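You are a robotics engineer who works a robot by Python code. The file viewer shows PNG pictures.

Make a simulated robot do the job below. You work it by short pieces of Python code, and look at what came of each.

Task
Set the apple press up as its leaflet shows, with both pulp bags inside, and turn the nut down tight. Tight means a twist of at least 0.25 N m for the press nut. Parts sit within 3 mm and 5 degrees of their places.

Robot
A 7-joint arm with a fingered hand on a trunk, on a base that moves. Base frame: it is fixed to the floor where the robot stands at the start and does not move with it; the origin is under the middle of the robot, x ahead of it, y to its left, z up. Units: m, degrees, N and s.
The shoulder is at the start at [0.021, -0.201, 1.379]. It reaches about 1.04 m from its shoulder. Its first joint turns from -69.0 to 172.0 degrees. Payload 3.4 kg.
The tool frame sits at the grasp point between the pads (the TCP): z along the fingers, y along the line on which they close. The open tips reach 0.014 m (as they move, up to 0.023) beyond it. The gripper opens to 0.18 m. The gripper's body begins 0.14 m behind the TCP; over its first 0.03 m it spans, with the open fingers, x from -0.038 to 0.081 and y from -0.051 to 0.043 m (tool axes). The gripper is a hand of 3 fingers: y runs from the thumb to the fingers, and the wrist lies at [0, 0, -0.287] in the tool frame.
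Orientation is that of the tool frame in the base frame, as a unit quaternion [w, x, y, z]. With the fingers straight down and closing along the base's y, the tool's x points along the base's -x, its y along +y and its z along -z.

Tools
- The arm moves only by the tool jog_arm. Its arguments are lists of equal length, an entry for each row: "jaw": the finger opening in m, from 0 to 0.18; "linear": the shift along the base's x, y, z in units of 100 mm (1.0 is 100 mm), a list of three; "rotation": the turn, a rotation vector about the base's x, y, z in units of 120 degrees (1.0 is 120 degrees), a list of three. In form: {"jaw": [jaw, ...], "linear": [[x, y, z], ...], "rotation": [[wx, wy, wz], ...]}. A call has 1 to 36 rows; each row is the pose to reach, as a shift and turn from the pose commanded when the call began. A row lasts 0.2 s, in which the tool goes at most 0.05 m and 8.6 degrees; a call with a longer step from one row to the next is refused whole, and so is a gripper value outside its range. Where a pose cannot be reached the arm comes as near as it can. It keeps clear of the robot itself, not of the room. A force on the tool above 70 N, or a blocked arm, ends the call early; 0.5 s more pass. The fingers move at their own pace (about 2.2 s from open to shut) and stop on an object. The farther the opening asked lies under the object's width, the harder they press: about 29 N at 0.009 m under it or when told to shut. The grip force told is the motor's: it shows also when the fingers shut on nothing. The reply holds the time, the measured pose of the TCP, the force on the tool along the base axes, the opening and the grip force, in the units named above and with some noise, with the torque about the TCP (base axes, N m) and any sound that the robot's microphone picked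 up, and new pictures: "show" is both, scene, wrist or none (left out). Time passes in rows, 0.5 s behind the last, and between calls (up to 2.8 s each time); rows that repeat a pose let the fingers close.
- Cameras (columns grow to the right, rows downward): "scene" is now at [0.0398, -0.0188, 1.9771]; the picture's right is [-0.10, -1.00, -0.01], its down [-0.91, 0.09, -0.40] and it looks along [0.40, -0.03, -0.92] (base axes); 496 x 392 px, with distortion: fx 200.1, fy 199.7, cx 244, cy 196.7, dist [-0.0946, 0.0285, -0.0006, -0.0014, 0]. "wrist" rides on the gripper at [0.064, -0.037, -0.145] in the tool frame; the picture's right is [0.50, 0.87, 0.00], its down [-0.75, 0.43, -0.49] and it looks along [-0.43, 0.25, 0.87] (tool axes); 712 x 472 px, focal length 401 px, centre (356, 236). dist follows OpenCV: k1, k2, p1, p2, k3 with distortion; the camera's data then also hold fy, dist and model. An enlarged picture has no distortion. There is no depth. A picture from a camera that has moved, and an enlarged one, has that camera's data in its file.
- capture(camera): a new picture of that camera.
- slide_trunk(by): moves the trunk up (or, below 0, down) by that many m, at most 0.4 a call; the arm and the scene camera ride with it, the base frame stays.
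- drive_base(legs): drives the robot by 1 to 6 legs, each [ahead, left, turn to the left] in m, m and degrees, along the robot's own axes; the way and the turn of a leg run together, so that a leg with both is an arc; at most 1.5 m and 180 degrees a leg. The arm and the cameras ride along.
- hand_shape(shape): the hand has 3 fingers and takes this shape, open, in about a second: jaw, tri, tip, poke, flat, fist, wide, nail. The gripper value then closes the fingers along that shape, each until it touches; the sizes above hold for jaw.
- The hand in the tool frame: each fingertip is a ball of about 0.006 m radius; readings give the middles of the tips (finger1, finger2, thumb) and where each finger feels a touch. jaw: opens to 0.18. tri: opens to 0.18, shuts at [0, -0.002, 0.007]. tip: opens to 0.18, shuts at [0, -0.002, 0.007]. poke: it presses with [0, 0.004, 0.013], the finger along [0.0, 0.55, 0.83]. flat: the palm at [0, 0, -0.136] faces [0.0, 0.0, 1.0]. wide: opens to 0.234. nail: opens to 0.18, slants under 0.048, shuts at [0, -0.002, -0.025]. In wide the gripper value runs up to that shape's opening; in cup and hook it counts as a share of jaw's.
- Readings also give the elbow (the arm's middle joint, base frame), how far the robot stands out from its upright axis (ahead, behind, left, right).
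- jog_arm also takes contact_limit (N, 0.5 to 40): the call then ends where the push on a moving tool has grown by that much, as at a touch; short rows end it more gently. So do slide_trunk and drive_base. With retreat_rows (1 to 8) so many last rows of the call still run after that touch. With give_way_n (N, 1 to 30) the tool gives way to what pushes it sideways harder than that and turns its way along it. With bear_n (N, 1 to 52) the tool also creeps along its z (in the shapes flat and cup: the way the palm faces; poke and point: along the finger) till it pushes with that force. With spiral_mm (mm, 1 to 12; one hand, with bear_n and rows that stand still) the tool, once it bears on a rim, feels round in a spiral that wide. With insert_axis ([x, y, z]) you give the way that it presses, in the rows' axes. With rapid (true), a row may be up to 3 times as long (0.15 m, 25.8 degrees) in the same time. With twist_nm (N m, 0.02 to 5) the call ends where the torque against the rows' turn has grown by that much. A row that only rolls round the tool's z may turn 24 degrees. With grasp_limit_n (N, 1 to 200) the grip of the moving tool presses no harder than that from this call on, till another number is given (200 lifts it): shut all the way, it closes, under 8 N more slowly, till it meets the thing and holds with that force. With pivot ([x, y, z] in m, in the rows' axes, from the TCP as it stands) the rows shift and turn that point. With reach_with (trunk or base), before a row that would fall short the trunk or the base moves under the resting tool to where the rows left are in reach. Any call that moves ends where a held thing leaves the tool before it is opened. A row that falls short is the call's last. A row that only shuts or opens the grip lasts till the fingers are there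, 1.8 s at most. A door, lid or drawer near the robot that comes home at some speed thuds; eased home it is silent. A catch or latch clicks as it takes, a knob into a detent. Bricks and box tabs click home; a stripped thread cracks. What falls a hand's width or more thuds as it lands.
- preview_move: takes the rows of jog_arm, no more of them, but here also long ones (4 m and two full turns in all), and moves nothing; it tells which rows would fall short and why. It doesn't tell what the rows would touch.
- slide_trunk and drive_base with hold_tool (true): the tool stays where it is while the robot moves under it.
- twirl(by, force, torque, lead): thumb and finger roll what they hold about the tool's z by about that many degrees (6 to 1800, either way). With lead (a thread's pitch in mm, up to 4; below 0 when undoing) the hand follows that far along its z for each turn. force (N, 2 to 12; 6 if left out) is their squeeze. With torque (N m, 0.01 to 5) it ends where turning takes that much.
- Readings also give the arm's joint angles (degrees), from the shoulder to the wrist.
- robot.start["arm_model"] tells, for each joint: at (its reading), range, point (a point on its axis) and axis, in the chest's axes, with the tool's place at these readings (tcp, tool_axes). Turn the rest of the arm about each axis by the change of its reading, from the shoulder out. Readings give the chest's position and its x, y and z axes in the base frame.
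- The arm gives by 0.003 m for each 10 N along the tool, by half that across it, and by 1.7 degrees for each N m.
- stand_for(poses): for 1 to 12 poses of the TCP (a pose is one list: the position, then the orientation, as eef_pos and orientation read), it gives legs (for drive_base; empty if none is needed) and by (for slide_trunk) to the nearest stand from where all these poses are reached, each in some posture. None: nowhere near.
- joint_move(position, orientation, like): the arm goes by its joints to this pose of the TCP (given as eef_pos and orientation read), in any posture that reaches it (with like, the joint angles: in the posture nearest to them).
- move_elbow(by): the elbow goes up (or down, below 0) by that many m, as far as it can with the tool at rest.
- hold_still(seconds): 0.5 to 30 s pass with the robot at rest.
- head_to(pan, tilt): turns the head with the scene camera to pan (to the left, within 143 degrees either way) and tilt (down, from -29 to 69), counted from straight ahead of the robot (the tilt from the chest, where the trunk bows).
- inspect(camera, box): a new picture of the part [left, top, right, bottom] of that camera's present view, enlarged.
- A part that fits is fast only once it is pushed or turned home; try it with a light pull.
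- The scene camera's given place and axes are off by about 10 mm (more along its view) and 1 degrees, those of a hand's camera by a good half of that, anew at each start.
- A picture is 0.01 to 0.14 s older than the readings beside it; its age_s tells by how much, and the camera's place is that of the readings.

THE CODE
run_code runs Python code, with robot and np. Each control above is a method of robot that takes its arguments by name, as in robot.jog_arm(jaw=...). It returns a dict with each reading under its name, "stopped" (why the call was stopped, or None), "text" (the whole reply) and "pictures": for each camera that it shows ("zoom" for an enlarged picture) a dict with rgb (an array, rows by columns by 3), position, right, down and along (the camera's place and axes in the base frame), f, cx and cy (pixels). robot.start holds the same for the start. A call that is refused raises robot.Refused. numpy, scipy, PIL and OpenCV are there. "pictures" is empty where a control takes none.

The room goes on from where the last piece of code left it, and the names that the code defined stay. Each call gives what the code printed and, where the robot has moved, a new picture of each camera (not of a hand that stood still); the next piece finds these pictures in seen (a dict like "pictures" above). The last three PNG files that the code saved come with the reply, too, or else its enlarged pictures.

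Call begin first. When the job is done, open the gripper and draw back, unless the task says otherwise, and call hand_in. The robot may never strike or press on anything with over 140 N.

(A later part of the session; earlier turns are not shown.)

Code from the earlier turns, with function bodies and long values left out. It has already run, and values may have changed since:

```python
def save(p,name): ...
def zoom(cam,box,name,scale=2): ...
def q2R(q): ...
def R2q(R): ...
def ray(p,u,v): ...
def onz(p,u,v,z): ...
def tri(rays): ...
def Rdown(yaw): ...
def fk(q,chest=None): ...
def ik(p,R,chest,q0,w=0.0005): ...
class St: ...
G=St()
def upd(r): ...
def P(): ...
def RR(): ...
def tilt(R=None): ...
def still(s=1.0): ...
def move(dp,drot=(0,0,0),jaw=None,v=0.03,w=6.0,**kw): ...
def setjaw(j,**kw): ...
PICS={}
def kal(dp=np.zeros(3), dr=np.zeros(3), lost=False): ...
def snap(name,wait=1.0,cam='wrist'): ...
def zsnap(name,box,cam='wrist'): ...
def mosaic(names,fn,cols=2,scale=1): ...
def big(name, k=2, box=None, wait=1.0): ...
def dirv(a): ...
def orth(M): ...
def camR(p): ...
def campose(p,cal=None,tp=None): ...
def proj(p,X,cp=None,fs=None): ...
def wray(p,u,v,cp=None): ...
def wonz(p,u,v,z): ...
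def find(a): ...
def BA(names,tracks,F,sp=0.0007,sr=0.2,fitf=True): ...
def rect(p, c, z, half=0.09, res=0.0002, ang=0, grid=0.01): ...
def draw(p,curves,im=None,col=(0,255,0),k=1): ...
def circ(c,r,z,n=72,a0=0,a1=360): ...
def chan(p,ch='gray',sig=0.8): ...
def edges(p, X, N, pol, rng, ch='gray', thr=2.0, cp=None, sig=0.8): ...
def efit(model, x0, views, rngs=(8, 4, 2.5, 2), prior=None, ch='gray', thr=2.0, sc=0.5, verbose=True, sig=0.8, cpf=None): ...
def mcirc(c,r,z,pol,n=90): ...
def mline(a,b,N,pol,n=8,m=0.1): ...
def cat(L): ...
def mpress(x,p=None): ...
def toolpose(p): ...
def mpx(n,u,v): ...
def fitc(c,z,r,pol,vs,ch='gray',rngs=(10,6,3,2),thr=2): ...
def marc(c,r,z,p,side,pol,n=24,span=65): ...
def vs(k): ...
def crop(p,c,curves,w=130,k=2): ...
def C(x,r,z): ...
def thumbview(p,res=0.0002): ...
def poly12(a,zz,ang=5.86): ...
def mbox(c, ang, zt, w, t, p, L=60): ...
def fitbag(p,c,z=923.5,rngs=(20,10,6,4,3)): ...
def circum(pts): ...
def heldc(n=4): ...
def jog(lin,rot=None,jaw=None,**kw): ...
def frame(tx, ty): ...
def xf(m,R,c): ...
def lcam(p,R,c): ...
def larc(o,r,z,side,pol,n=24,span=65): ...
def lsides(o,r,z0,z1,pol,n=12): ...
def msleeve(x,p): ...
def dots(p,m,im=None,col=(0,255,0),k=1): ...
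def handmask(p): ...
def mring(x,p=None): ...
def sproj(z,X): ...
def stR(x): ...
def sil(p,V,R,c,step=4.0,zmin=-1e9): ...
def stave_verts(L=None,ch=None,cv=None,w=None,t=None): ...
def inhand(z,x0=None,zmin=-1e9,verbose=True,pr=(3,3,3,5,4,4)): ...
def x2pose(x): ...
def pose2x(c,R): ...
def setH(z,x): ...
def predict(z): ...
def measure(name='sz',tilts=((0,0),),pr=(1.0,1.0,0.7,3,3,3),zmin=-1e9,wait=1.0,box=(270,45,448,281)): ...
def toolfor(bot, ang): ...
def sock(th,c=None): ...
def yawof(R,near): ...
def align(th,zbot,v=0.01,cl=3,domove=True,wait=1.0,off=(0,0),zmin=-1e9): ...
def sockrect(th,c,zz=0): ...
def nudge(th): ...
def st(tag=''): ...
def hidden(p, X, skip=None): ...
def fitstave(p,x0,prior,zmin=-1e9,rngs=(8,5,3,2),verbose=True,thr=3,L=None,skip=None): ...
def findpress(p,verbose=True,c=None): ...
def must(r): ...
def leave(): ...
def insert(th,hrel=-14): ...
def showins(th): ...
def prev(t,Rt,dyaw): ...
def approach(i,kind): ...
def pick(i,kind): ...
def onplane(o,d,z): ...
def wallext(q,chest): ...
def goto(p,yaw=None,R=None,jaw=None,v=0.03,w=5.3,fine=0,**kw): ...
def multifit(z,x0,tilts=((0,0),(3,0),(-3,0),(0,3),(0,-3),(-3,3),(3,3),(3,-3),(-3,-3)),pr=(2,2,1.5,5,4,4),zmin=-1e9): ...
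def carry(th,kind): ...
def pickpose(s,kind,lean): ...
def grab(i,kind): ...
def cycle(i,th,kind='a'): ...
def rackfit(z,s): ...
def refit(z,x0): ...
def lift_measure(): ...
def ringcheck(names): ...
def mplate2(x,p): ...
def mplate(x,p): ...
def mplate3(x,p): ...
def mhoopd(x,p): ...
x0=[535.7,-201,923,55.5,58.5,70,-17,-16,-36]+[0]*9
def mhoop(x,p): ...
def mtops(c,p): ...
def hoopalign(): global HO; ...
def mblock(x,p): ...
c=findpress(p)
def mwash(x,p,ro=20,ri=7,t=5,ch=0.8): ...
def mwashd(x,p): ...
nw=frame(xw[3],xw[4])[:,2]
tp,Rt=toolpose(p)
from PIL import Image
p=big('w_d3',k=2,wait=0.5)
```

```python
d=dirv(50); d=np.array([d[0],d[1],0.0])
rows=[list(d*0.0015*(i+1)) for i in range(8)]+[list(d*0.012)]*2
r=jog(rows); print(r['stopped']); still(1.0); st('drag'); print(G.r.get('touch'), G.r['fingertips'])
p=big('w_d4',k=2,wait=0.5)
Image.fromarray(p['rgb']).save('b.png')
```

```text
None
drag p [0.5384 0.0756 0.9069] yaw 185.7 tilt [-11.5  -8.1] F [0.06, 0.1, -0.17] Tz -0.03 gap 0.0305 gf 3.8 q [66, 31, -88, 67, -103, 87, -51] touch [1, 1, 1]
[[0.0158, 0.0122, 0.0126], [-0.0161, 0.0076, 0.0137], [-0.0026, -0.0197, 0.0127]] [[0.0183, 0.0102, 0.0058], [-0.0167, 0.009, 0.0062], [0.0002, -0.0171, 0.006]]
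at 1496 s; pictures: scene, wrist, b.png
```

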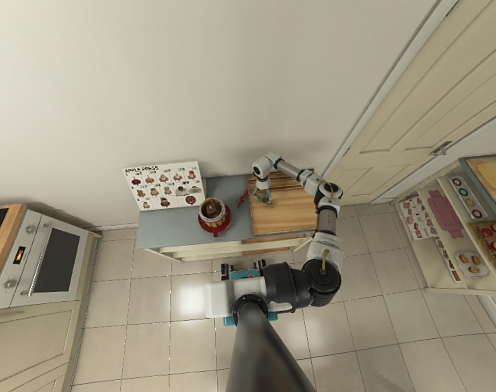

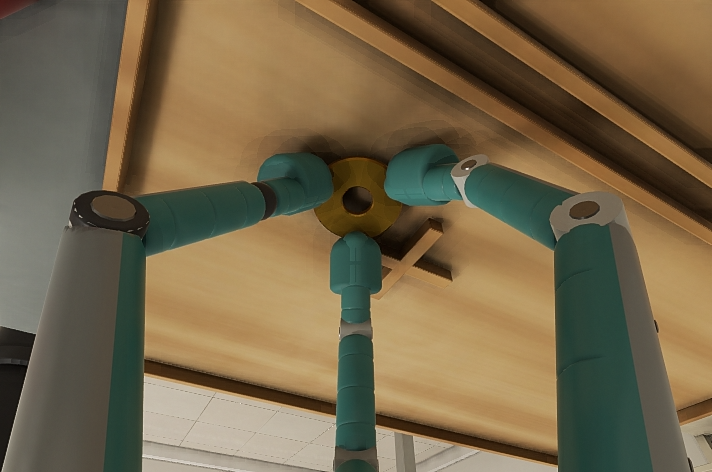

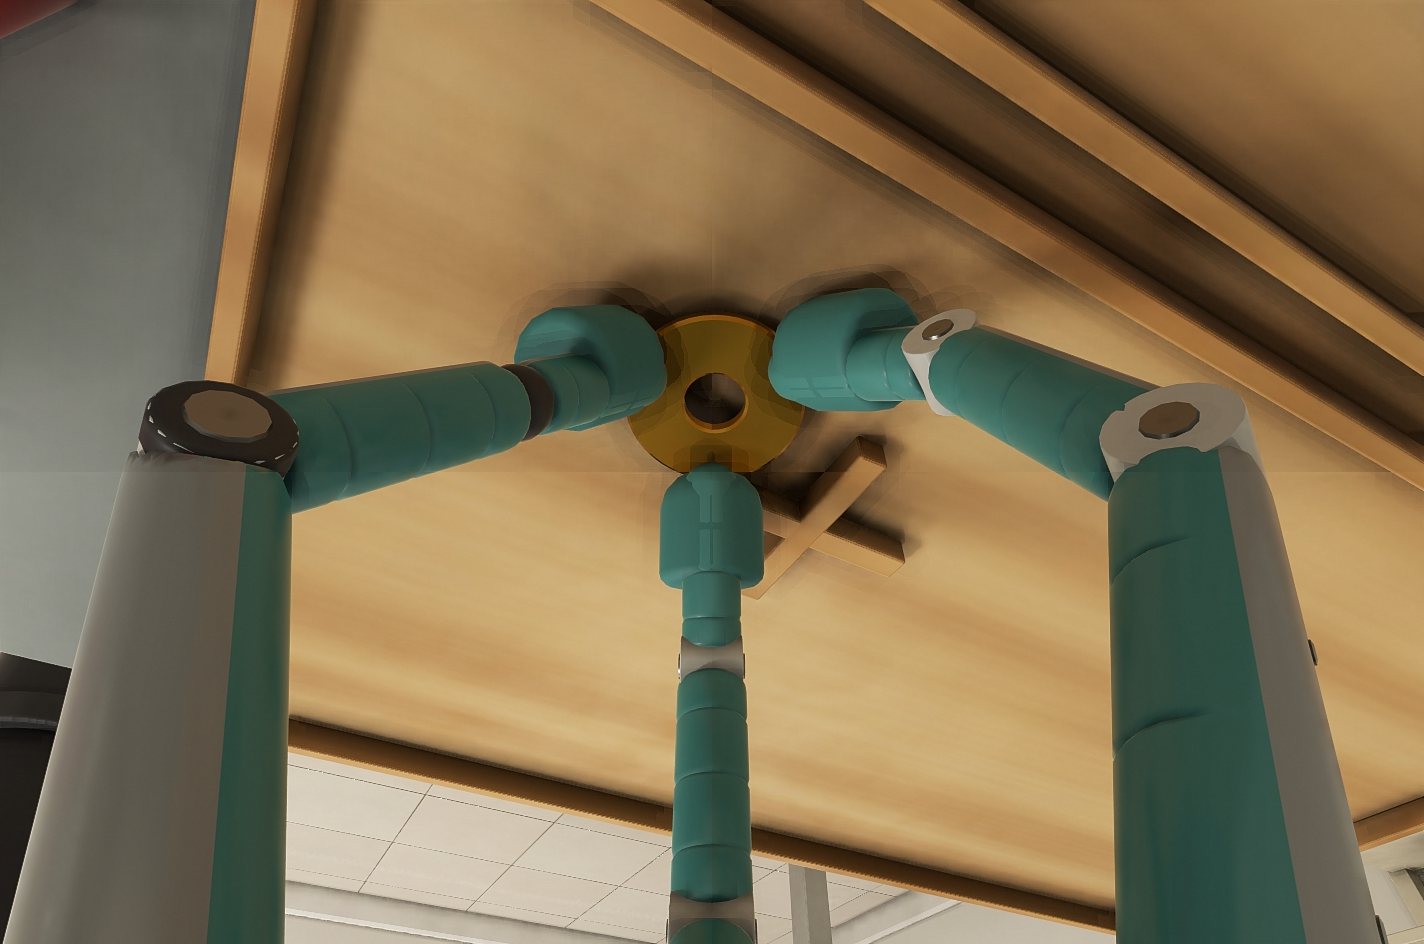

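```python
import inspect as _i
def washfit(name,show=None):
    p=big(name,k=2,wait=0.7)
    return p
goto([0.5384,0.093,0.9085],R=RR(),v=0.003); st('aside'); print(G.r.get('touch'))
goto([0.536,0.093,0.9065],yaw=185.8,v=0.002,w=2.0); still(1.0); st('level'); print(G.r.get('touch'),G.r['fingertips'])
p=big('w_h1',k=2,wait=0.5)
Image.fromarray(p['rgb']).save('a.png')
still(15); st('15s'); print(G.r.get('touch'),G.r['fingertips'])
p2=big('w_h2',k=2,wait=0.5)
box=(560,240,880,560)
A=Image.fromarray(PICS['w_d4']['rgb']).crop(box).resize((640,640),Image.LANCZOS)
B=Image.fromarray(p['rgb']).crop(box).resize((640,640),Image.LANCZOS)
Cc=Image.fromarray(p2['rgb']).crop(box).resize((640,640),Image.LANCZOS)
M=Image.new('RGB',(1920,640)); [M.paste(x,(640*i,0)) for i,x in enumerate((A,B,Cc))]; M.save('b.png')
```

```text
aside p [0.538  0.0923 0.9105] yaw 185.7 tilt [-11.5  -8.1] F [0.3, 0.5, 0.1] Tz -0.01 gap 0.0305 gf 4.7 q [66, 29, -88, 66, -103, 87, -50] touch [1, 1, 1]
[[0.0163, 0.0122, 0.0128], [-0.0154, 0.0077, 0.0127], [-0.0016, -0.0199, 0.0133]]
level p [0.5366 0.0923 0.9056] yaw 185.7 tilt [ 0.  -0.1] F [-0.08, 0.02, -0.42] Tz -0.02 gap 0.0305 gf 4.3 q [64, 39, -86, 83, -109, 75, -44] touch [1, 1, 1]
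[[0.0157, 0.0113, 0.0139], [-0.0167, 0.0082, 0.0133], [-0.002, -0.0197, 0.0129]] [[0.0183, 0.0102, 0.0058], [-0.0167, 0.009, 0.0062], [0.0002, -0.0171, 0.006]]
15s p [0.5366 0.0923 0.9056] yaw 185.7 tilt [ 0.  -0.1] F [0.02, 0.06, -0.35] Tz -0.05 gap 0.0305 gf 3.8 q [64, 39, -86, 83, -109, 75, -44] touch [1, 1, 1]
[[0.0169, 0.0118, 0.0128], [-0.0168, 0.0079, 0.013], [-0.0022, -0.0192, 0.0133]] [[0.0183, 0.0102, 0.0058], [-0.0167, 0.009, 0.0062], [0.0002, -0.0171, 0.006]]
at 1518 s; pictures: scene, wrist, a.png, b.png
```

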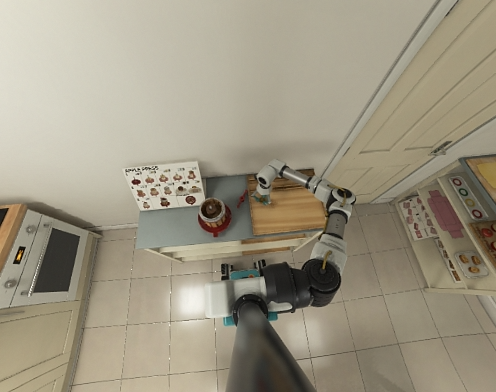

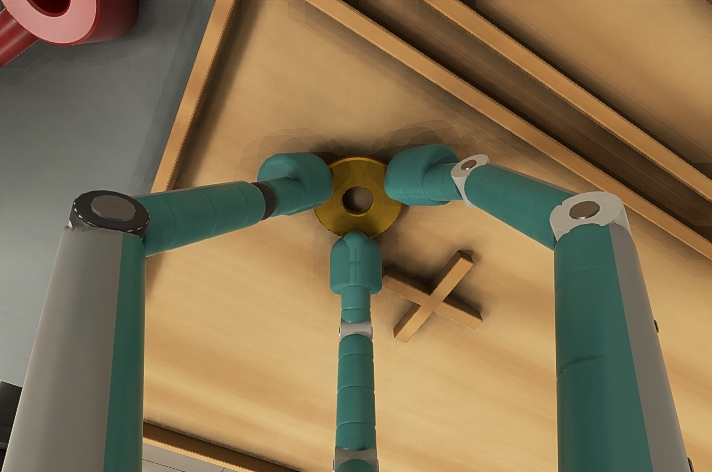

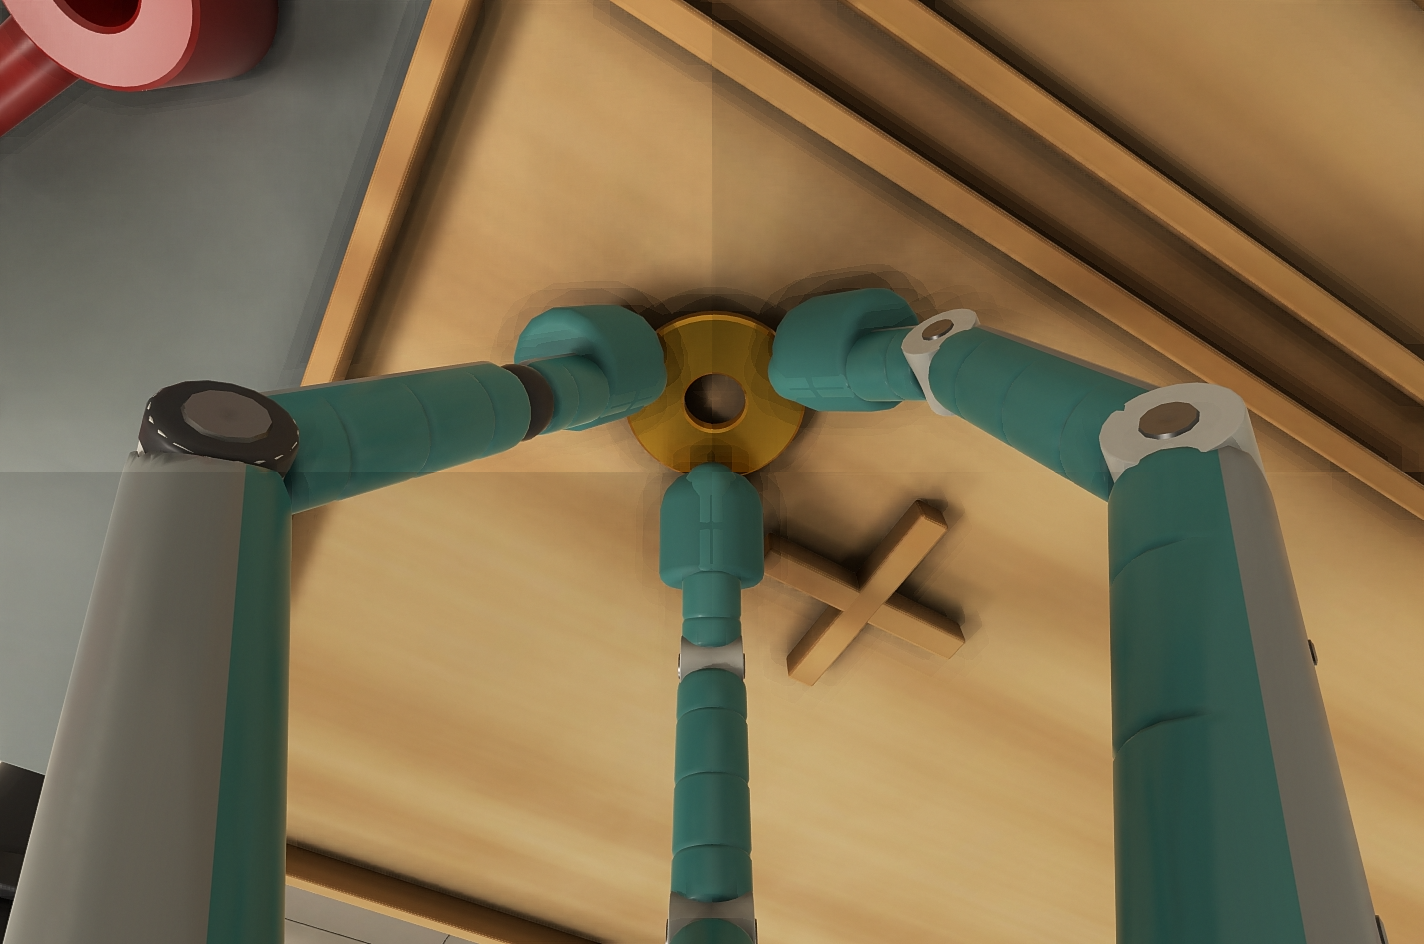

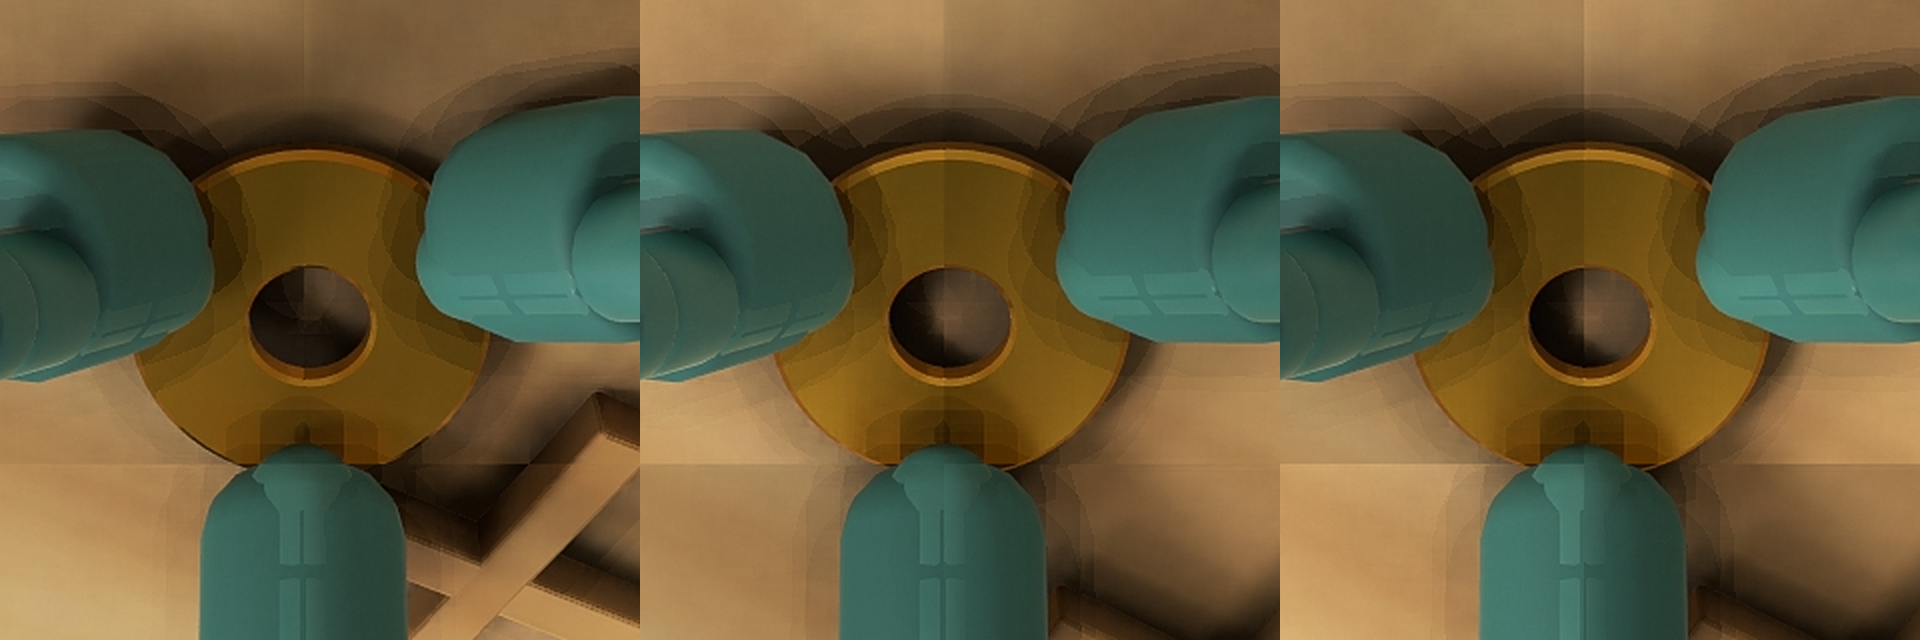

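```python
rows=[[0,0.012,0.004],[0,0.024,0.0],[0,0.012,0.008],[0,0,0.0],[-0.012,0.006,0.008],[0,0.006,0],[0,0.006,0.012],[0,0.006,0],[0,0.006,0]]
r=jog(rows); print(r['stopped']); still(1.0); st('shaken'); print(G.r.get('touch'),G.r['fingertips'])
p3=big('w_h3',k=2,wait=0.5)
Cc=Image.fromarray(p3['rgb']).crop(box).resize((640,640),Image.LANCZOS)
M=Image.new('RGB',(1280,640)); [M.paste(x,(640*i,0)) for i,x in enumerate((B,Cc))]; M.save('b.png')
import inspect as _i
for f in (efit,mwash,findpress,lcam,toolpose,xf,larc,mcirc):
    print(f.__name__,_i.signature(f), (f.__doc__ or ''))
```

```text
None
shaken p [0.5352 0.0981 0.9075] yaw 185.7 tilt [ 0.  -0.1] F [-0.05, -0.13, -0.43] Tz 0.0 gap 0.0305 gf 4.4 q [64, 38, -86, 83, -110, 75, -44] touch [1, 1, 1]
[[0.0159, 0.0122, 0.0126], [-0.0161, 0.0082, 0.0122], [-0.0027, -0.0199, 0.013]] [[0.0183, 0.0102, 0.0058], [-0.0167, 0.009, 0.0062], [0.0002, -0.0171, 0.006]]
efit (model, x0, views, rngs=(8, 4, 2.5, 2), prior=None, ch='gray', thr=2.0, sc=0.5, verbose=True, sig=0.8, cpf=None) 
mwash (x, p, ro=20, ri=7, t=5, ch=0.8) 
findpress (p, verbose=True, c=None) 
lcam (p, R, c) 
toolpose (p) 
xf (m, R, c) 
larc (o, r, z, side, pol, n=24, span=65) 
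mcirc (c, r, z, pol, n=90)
at 1522 s; pictures: scene, wrist, b.png
```

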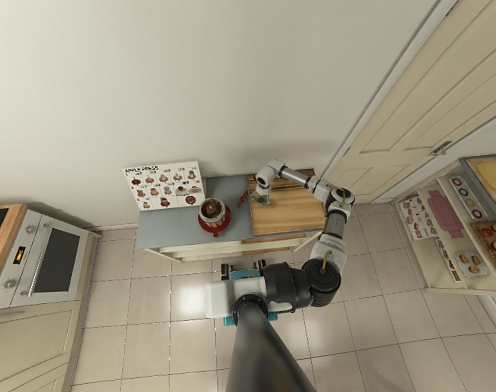

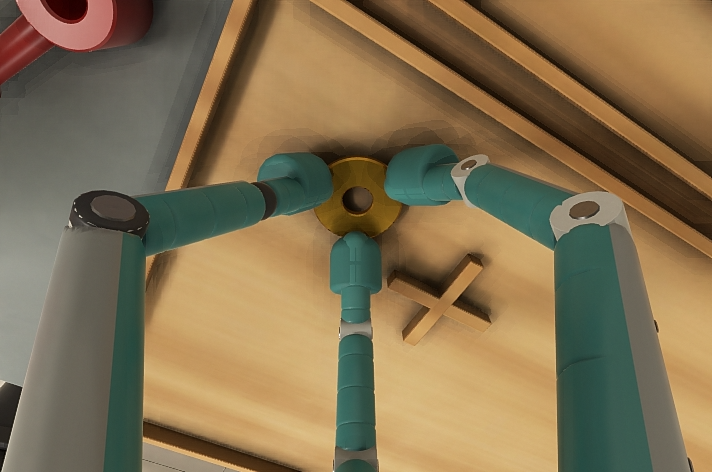

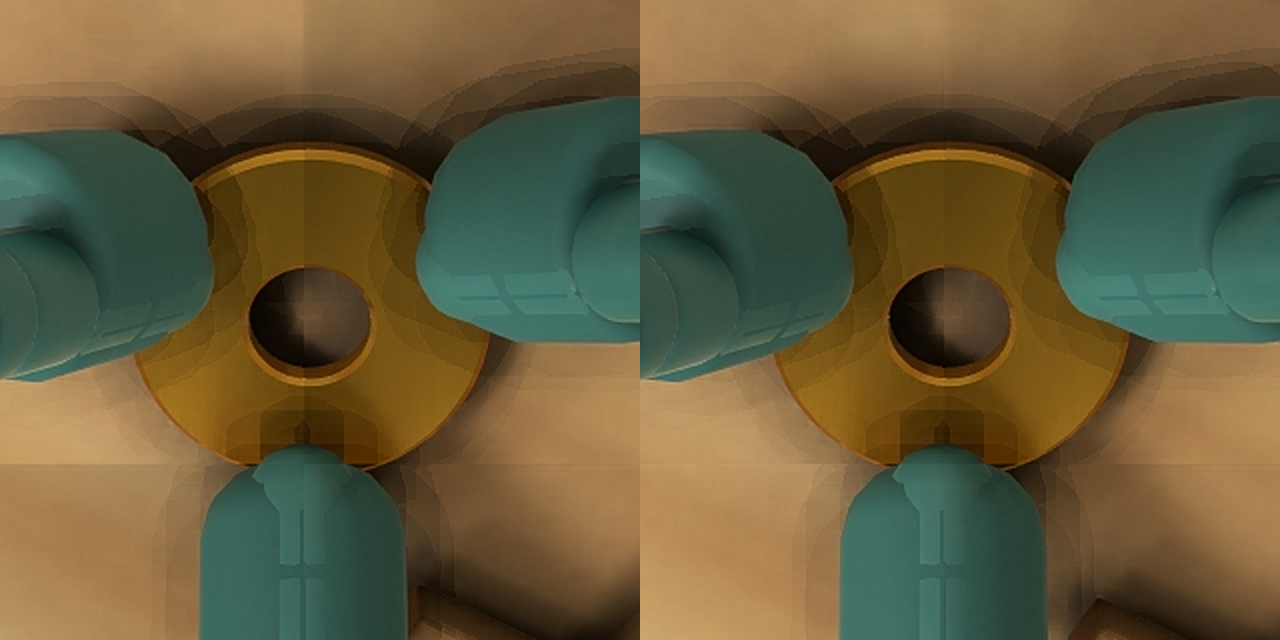

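```python
must(goto([0.53,0.11,0.93],yaw=185.8,v=0.006))
must(goto([0.47,0.20,1.135],yaw=185.8,v=0.014)); st('up')
must(goto([0.4131,0.3771,1.130],yaw=185.8,v=0.014)); st('over')
must(goto([0.4131,0.3771,1.115],yaw=185.8,v=0.004)); still(1.0); st('hover')
p=big('w_p1',k=2,wait=1.0)
Image.fromarray(p['rgb']).save('a.png')
c=findpress(p); print(c)
tp=toolpose(p); print(tp)
x0=np.array([P()[0]*1000,P()[1]*1000,P()[2]*1000-12.5,0,0])
res=efit(lambda x,q: mwash(x,q,19.95,6.9,4),x0,[p],rngs=(5,3,2))
print(res)
```

```text
!! stopped in row 12: the held thing left the tool; the commanded pose is now the measured one | 
Traceback (most recent call last):
  File "code105", line 2, in <module>
    must(goto([0.47,0.20,1.135],yaw=185.8,v=0.014)); st('up')
    ~~~~^^^^^^^^^^^^^^^^^^^^^^^^^^^^^^^^^^^^^^^^^^^
  File "code56", line 35, in must
    assert not r['stopped'],r['stopped']
           ^^^^^^^^^^^^^^^^
AssertionError: stopped in row 12: the held thing left the tool; the commanded pose is now the measured one
at 1526 s; pictures: scene, wrist
```

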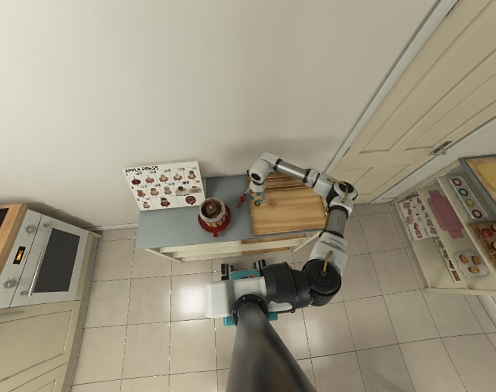

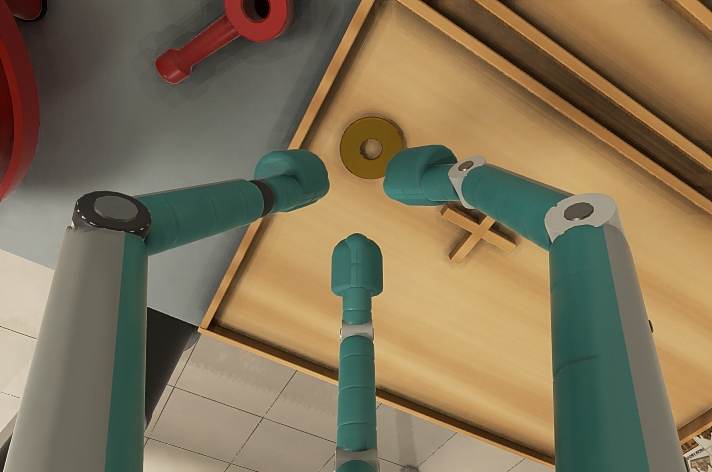

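```python
print(G.r['text'])
still(1.0); st('now')
p=big('w_f1',k=2,wait=0.5)
Image.fromarray(p['rgb']).save('a.png')
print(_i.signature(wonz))
q=wonz(p,742,296,0.8916) if len(_i.signature(wonz).parameters)==4 else wonz(p,(742,296),0.8916)
print(q)
```

```text
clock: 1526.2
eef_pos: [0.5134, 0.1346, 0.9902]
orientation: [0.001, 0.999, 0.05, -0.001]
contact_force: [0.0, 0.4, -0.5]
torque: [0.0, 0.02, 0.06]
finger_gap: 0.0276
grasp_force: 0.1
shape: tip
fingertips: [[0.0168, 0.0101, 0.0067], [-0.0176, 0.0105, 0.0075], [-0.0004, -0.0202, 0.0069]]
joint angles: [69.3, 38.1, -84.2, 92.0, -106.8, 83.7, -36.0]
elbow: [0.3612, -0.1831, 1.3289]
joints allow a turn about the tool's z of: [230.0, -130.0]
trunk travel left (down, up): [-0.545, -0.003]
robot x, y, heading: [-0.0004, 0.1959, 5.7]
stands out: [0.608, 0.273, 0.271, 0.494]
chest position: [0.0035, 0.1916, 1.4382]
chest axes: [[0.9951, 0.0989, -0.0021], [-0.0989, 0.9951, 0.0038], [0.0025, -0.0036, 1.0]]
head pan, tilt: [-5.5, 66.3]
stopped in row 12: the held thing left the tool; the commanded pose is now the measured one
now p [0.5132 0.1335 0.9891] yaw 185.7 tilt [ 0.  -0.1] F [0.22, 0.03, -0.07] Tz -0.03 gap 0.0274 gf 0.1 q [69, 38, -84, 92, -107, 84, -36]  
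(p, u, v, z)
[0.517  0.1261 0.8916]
at 1528 s; pictures: scene, wrist, a.png
```

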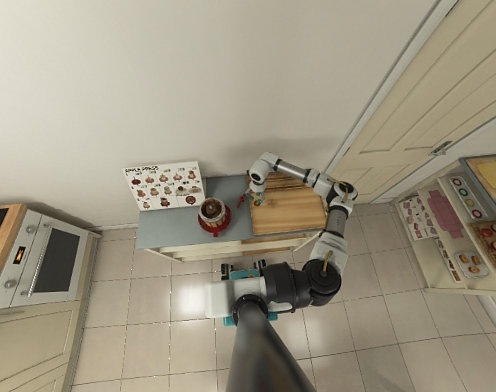

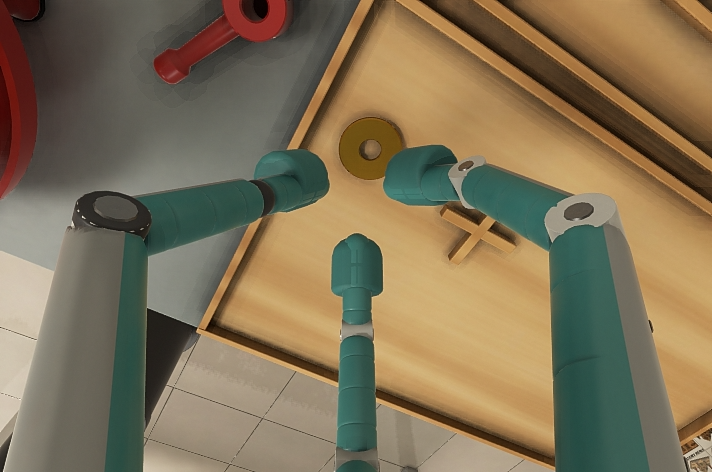

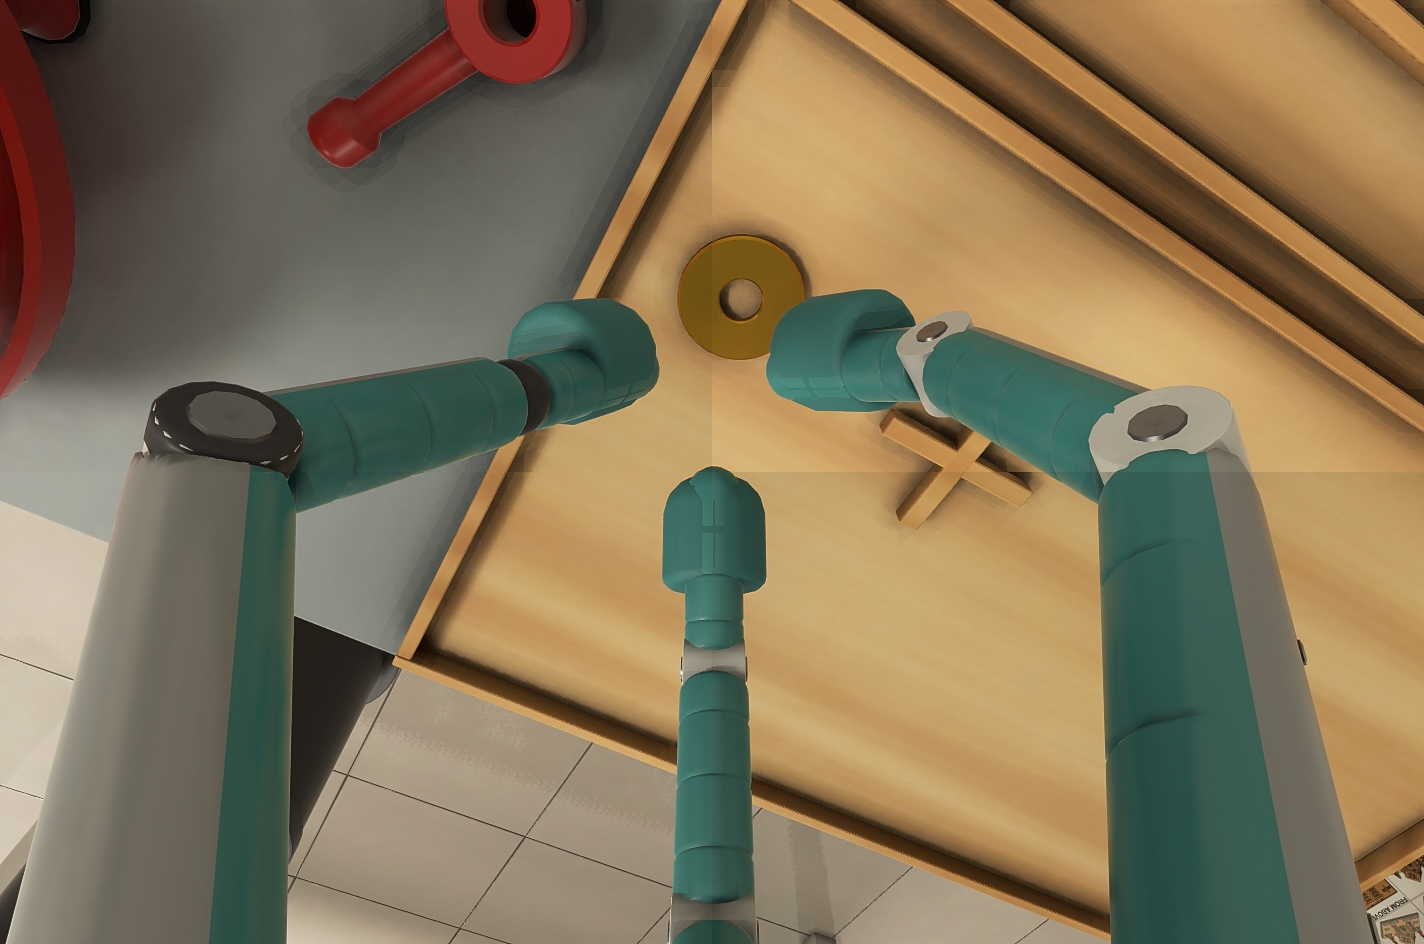

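```python
res=efit(lambda x,q: mwash(np.array([x[0],x[1],x[2],0,0]),q,19.95,6.9,4),np.array([517,126.1,891.6]),[PICS['w_f1']],rngs=(5,3,2)); print(res)
must(goto([0.517,0.126,0.98],yaw=125.9,v=0.01))
r=upd(robot.hand_shape(shape='nail')); G.jaw=0.18; print(r['stopped'])
ims=[]
for j in (0.07,0.055,0.05,0.046,0.040,0.032,0.02):
    setjaw(j); still(0.7); print(j,G.r['finger_gap'],G.r['fingertips'])
    if j in(0.055,0.046,0.032):
        p=snap('nail%d'%(j*1000),0.5); ims.append(p['rgb'])
Image.fromarray(np.vstack(ims)).save('a.png')
```

```text
fit [514.71 125.12 888.54] n 86/100 med 0.20 in 0.91
[514.7062 125.1194 888.5413]
None
0.07 0.0697 [[0.0356, 0.0215, 0.0052], [-0.0362, 0.0207, 0.0039], [-0.0006, -0.0418, 0.0042]]
0.055 0.0553 [[0.0294, 0.0177, -0.015], [-0.0285, 0.0167, -0.0149], [0.0004, -0.0345, -0.0151]]
0.05 0.0499 [[0.0268, 0.0155, -0.0222], [-0.0268, 0.0151, -0.0225], [0.0001, -0.0309, -0.0217]]
0.046 0.0454 [[0.0249, 0.014, -0.0244], [-0.0263, 0.0136, -0.0254], [0.0002, -0.0281, -0.025]]
0.04 0.0396 [[0.0235, 0.0136, -0.0251], [-0.0215, 0.0126, -0.0235], [0.0004, -0.0256, -0.0241]]
0.032 0.0323 [[0.019, 0.0113, -0.025], [-0.0186, 0.0111, -0.0252], [-0.0001, -0.022, -0.0245]]
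0.02 0.0197 [[0.0137, 0.0076, -0.0251], [-0.0136, 0.0083, -0.0237], [-0.0007, -0.016, -0.0249]]
at 1547 s; pictures: scene, wrist, a.png
```

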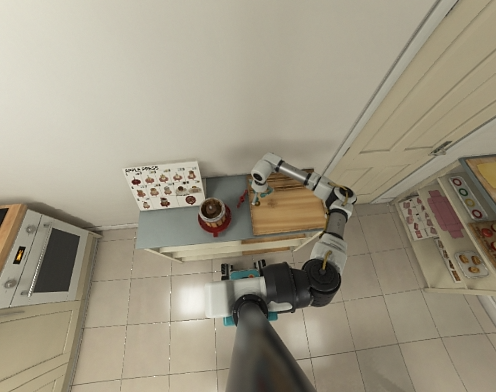

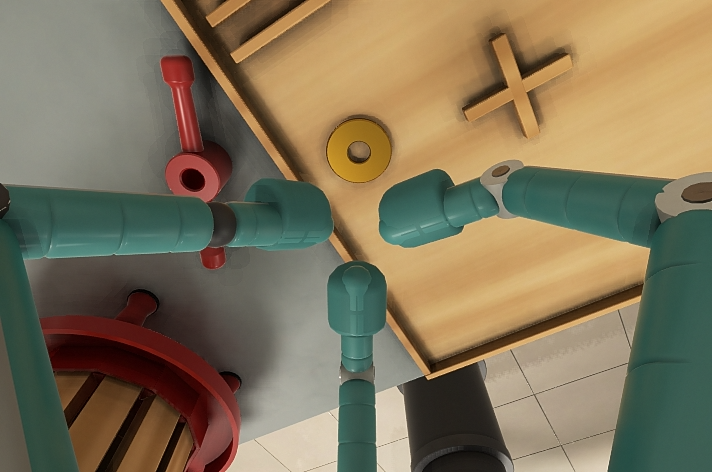

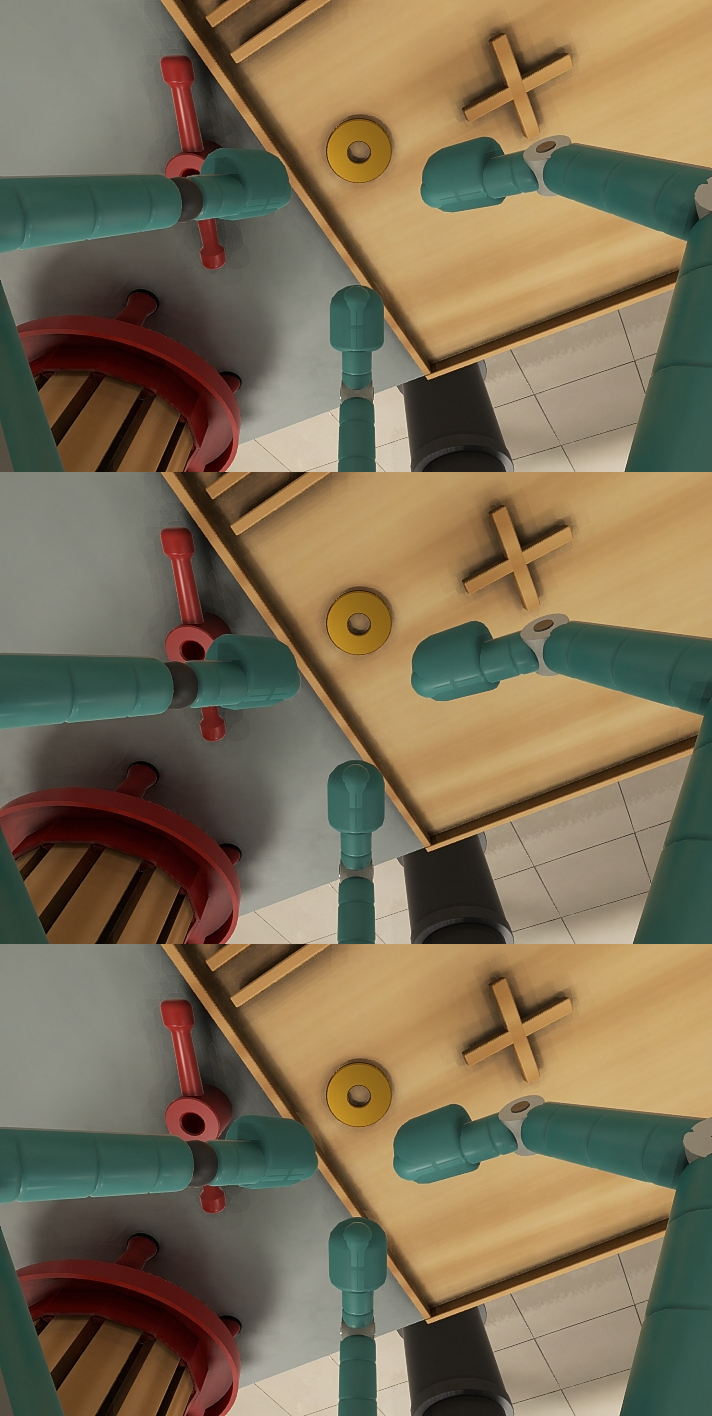

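```python
setjaw(0.047)
pa=big('w_f2',k=2,wait=0.7)
must(goto([0.5165,0.126,0.895],yaw=125.9,v=0.01)); still(1.0); st('low')
pb=big('w_f3',k=2,wait=0.7)
Image.fromarray(pb['rgb']).save('a.png')
res=efit(lambda x,q: mwash(np.array([x[0],x[1],x[2],0,0]),q,x[3],x[4],4),np.array([516,125.6,890.5,19.9,6.9]),[PICS['w_f1'],pa,pb],rngs=(6,3,2)); print(res)
for q_ in (PICS['w_f1'],pa,pb):
    print(efit(lambda x,q: mwash(np.array([x[0],x[1],res[2],0,0]),q,x[2],res[4],4),np.array([res[0],res[1],res[3]]),[q_],rngs=(5,3,2)))
```

```text
low p [0.5163 0.126  0.8963] yaw 125.7 tilt [-0.2 -0. ] F [-0.3, 0.01, -0.12] Tz 0.0 gap 0.0467 gf 0.0 q [59, 36, -81, 84, -114, 78, 19]  
fit [514.32 125.16 888.59  19.65   7.39] n 279/300 med 0.46 in 0.84
[514.3231 125.1593 888.589   19.6534   7.3895]
fit [514.52 124.96  19.8 ] n 87/100 med 0.52 in 0.68
[514.5205 124.9604  19.7985]
fit [514.23 125.33  19.81] n 99/100 med 0.26 in 0.86
[514.2279 125.3284  19.8102]
fit [514.49 125.26  19.49] n 95/100 med 0.31 in 0.80
[514.4921 125.2563  19.4943]
at 1553 s; pictures: scene, wrist, a.png
```

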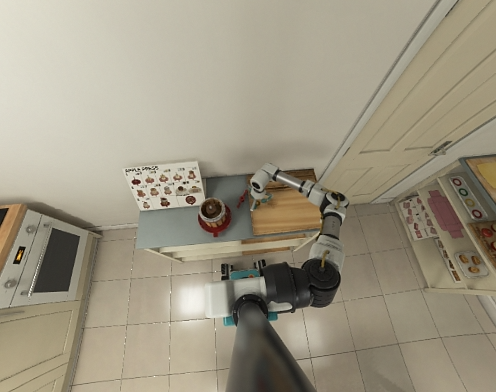

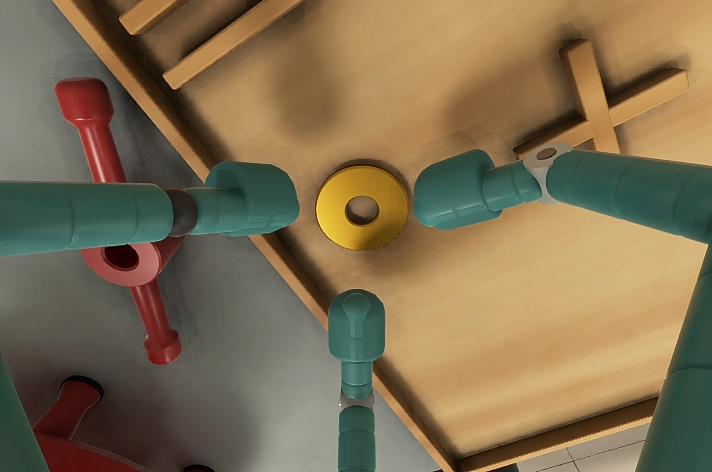

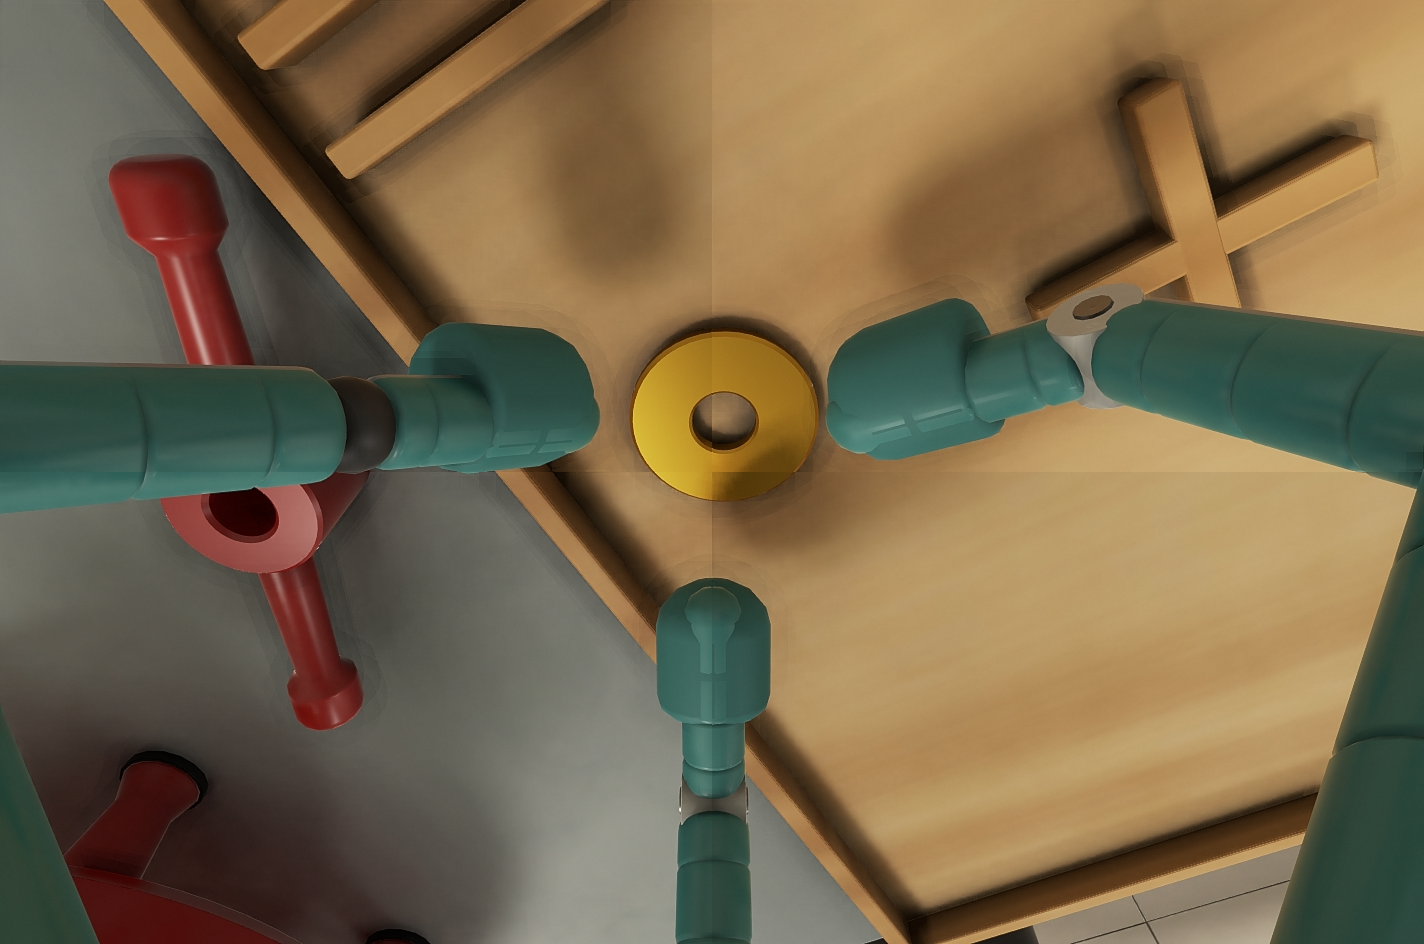

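```python
must(goto([0.5144,0.1252,0.880],yaw=125.9,v=0.004)); still(1.0); st('880')
pb=big('w_f4',k=2,wait=0.5)
x=efit(lambda x,q: mwash(np.array([x[0],x[1],x[2],0,0]),q,19.7,7.3,4),np.array([514.4,125.2,888.6]),[pb],rngs=(6,3,2))
tp=toolpose(pb); print(tp)
r=move([0,0,-0.014],v=0.002,contact_limit=3); still(1.0); st('down'); print(G.r.get('touch'),G.r['fingertips'])
pb=big('w_f5',k=2,wait=0.5)
Image.fromarray(pb['rgb']).save('a.png')
x=efit(lambda x,q: mwash(np.array([x[0],x[1],x[2],0,0]),q,19.7,7.3,4),np.array([514.4,125.2,888.6]),[pb],rngs=(6,3,2))
print(toolpose(pb))
```

```text
880 p [0.5152 0.1254 0.8795] yaw 125.7 tilt [-0.2 -0. ] F [-0.18, 0.0, 0.06] Tz 0.03 gap 0.0467 gf 0.0 q [58, 35, -82, 83, -115, 77, 19]  
fit [513.9  125.64 888.  ] n 95/100 med 0.55 in 0.78
(array([0.5151, 0.1258, 0.8799]), array([[ 0.5843, -0.8115, -0.0018],
       [-0.8115, -0.5843,  0.0016],
       [-0.0023,  0.0005, -1.    ]]))
  !! stopped in row 10: the force on the tool changed by as much as was asked; the commanded pose now lies on the row's line, as far along as the tool got | 
down p [0.5147 0.1253 0.8727] yaw 125.7 tilt [-0.2 -0. ] F [-0.06, 0.09, -0.04] Tz 0.02 gap 0.0475 gf 0.1 q [57, 35, -82, 82, -115, 76, 18]  
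None [[0.0258, 0.0149, -0.0248], [-0.026, 0.0154, -0.0246], [-0.0003, -0.031, -0.0239]]
fit [513.77 125.43 887.52] n 91/100 med 0.59 in 0.80
(array([0.5153, 0.1262, 0.8721]), array([[ 0.5834, -0.8122, -0.0014],
       [-0.8122, -0.5834, -0.0005],
       [-0.0004,  0.0015, -1.    ]]))
at 1560 s; pictures: scene, wrist, a.png
```

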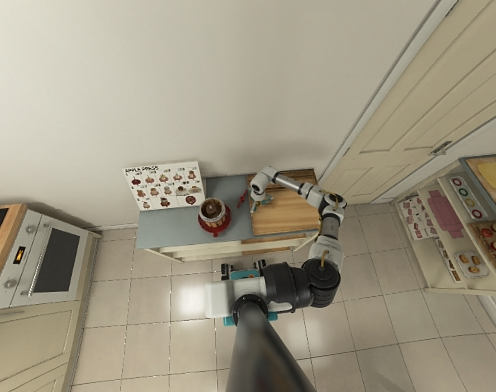

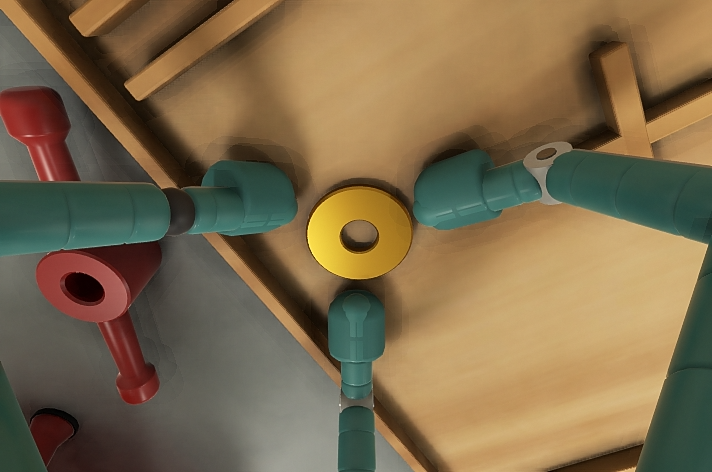

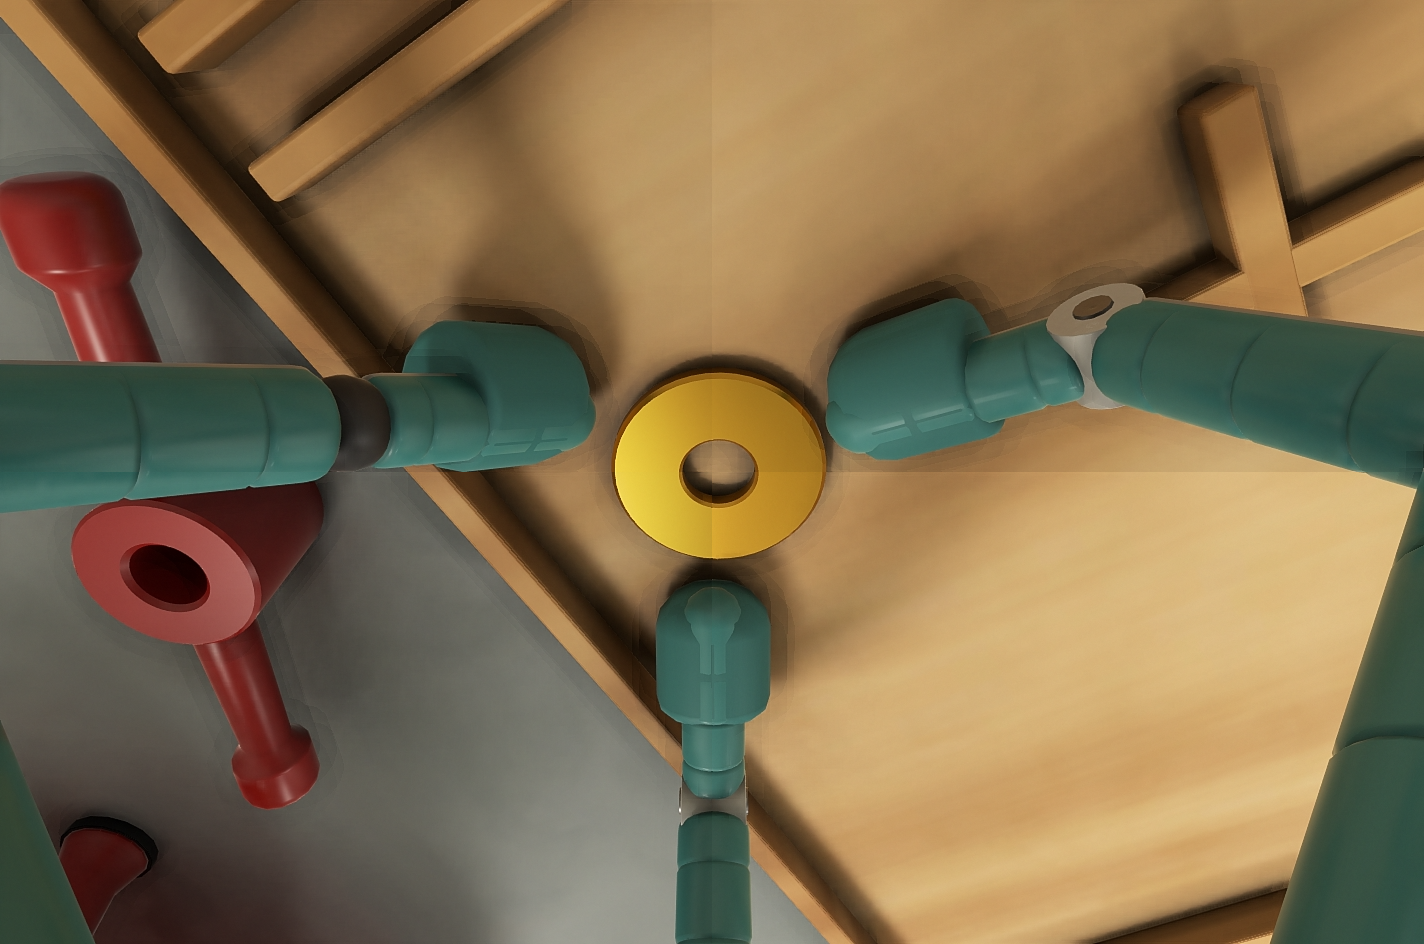

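```python
r=jog([[-0.001,-0.0003,0]]*3); still(0.7)
r=jog([[0,0,0]]*8,bear_n=3); print(r['stopped']); kal(lost=True); still(1.0); st('bear'); print(G.r.get('touch'),G.r['fingertips'])
print(r['text'])
```

```text
None
bear p [0.5133 0.1245 0.8713] yaw 125.6 tilt [ 0.3 -0.2] F [0.62, 0.2, 4.59] Tz 0.0 gap 0.047 gf 0.1 q [57, 35, -82, 82, -116, 76, 18] touch [0, 0, 1]
[None, None, [-0.0012, -0.0294, -0.0173]] [[0.0258, 0.0149, -0.0248], [-0.026, 0.0154, -0.0246], [-0.0003, -0.0298, -0.0247]]
clock: 1563.9
eef_pos: [0.5134, 0.1246, 0.8714]
orientation: [-0.001, 0.89, -0.457, 0.002]
contact_force: [0.3, -0.1, 4.4]
mean force: [0.55, 0.01, 2.05]
torque: [0.07, -0.06, -0.01]
finger_gap: 0.0471
grasp_force: 0.0
shape: nail
fingertips: [[0.0258, 0.0149, -0.0248], [-0.026, 0.0154, -0.0246], [-0.0003, -0.0298, -0.0247]]
touch: [-, -, [-0.0004, -0.0303, -0.0179]]
joint angles: [57.0, 35.0, -81.7, 82.0, -115.8, 75.6, 18.4]
elbow: [0.3401, -0.1671, 1.259]
joints allow a turn about the tool's z of: [180.0, -190.0]
trunk travel left (down, up): [-0.545, -0.003]
robot x, y, heading: [-0.0003, 0.1958, 5.7]
stands out: [0.607, 0.273, 0.271, 0.478]
chest position: [0.0046, 0.1912, 1.4384]
chest axes: [[0.9951, 0.0989, -0.0015], [-0.0989, 0.9951, 0.0037], [0.0018, -0.0036, 1.0]]
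head pan, tilt: [-5.5, 66.3]
at 1565 s; pictures: scene, wrist
```

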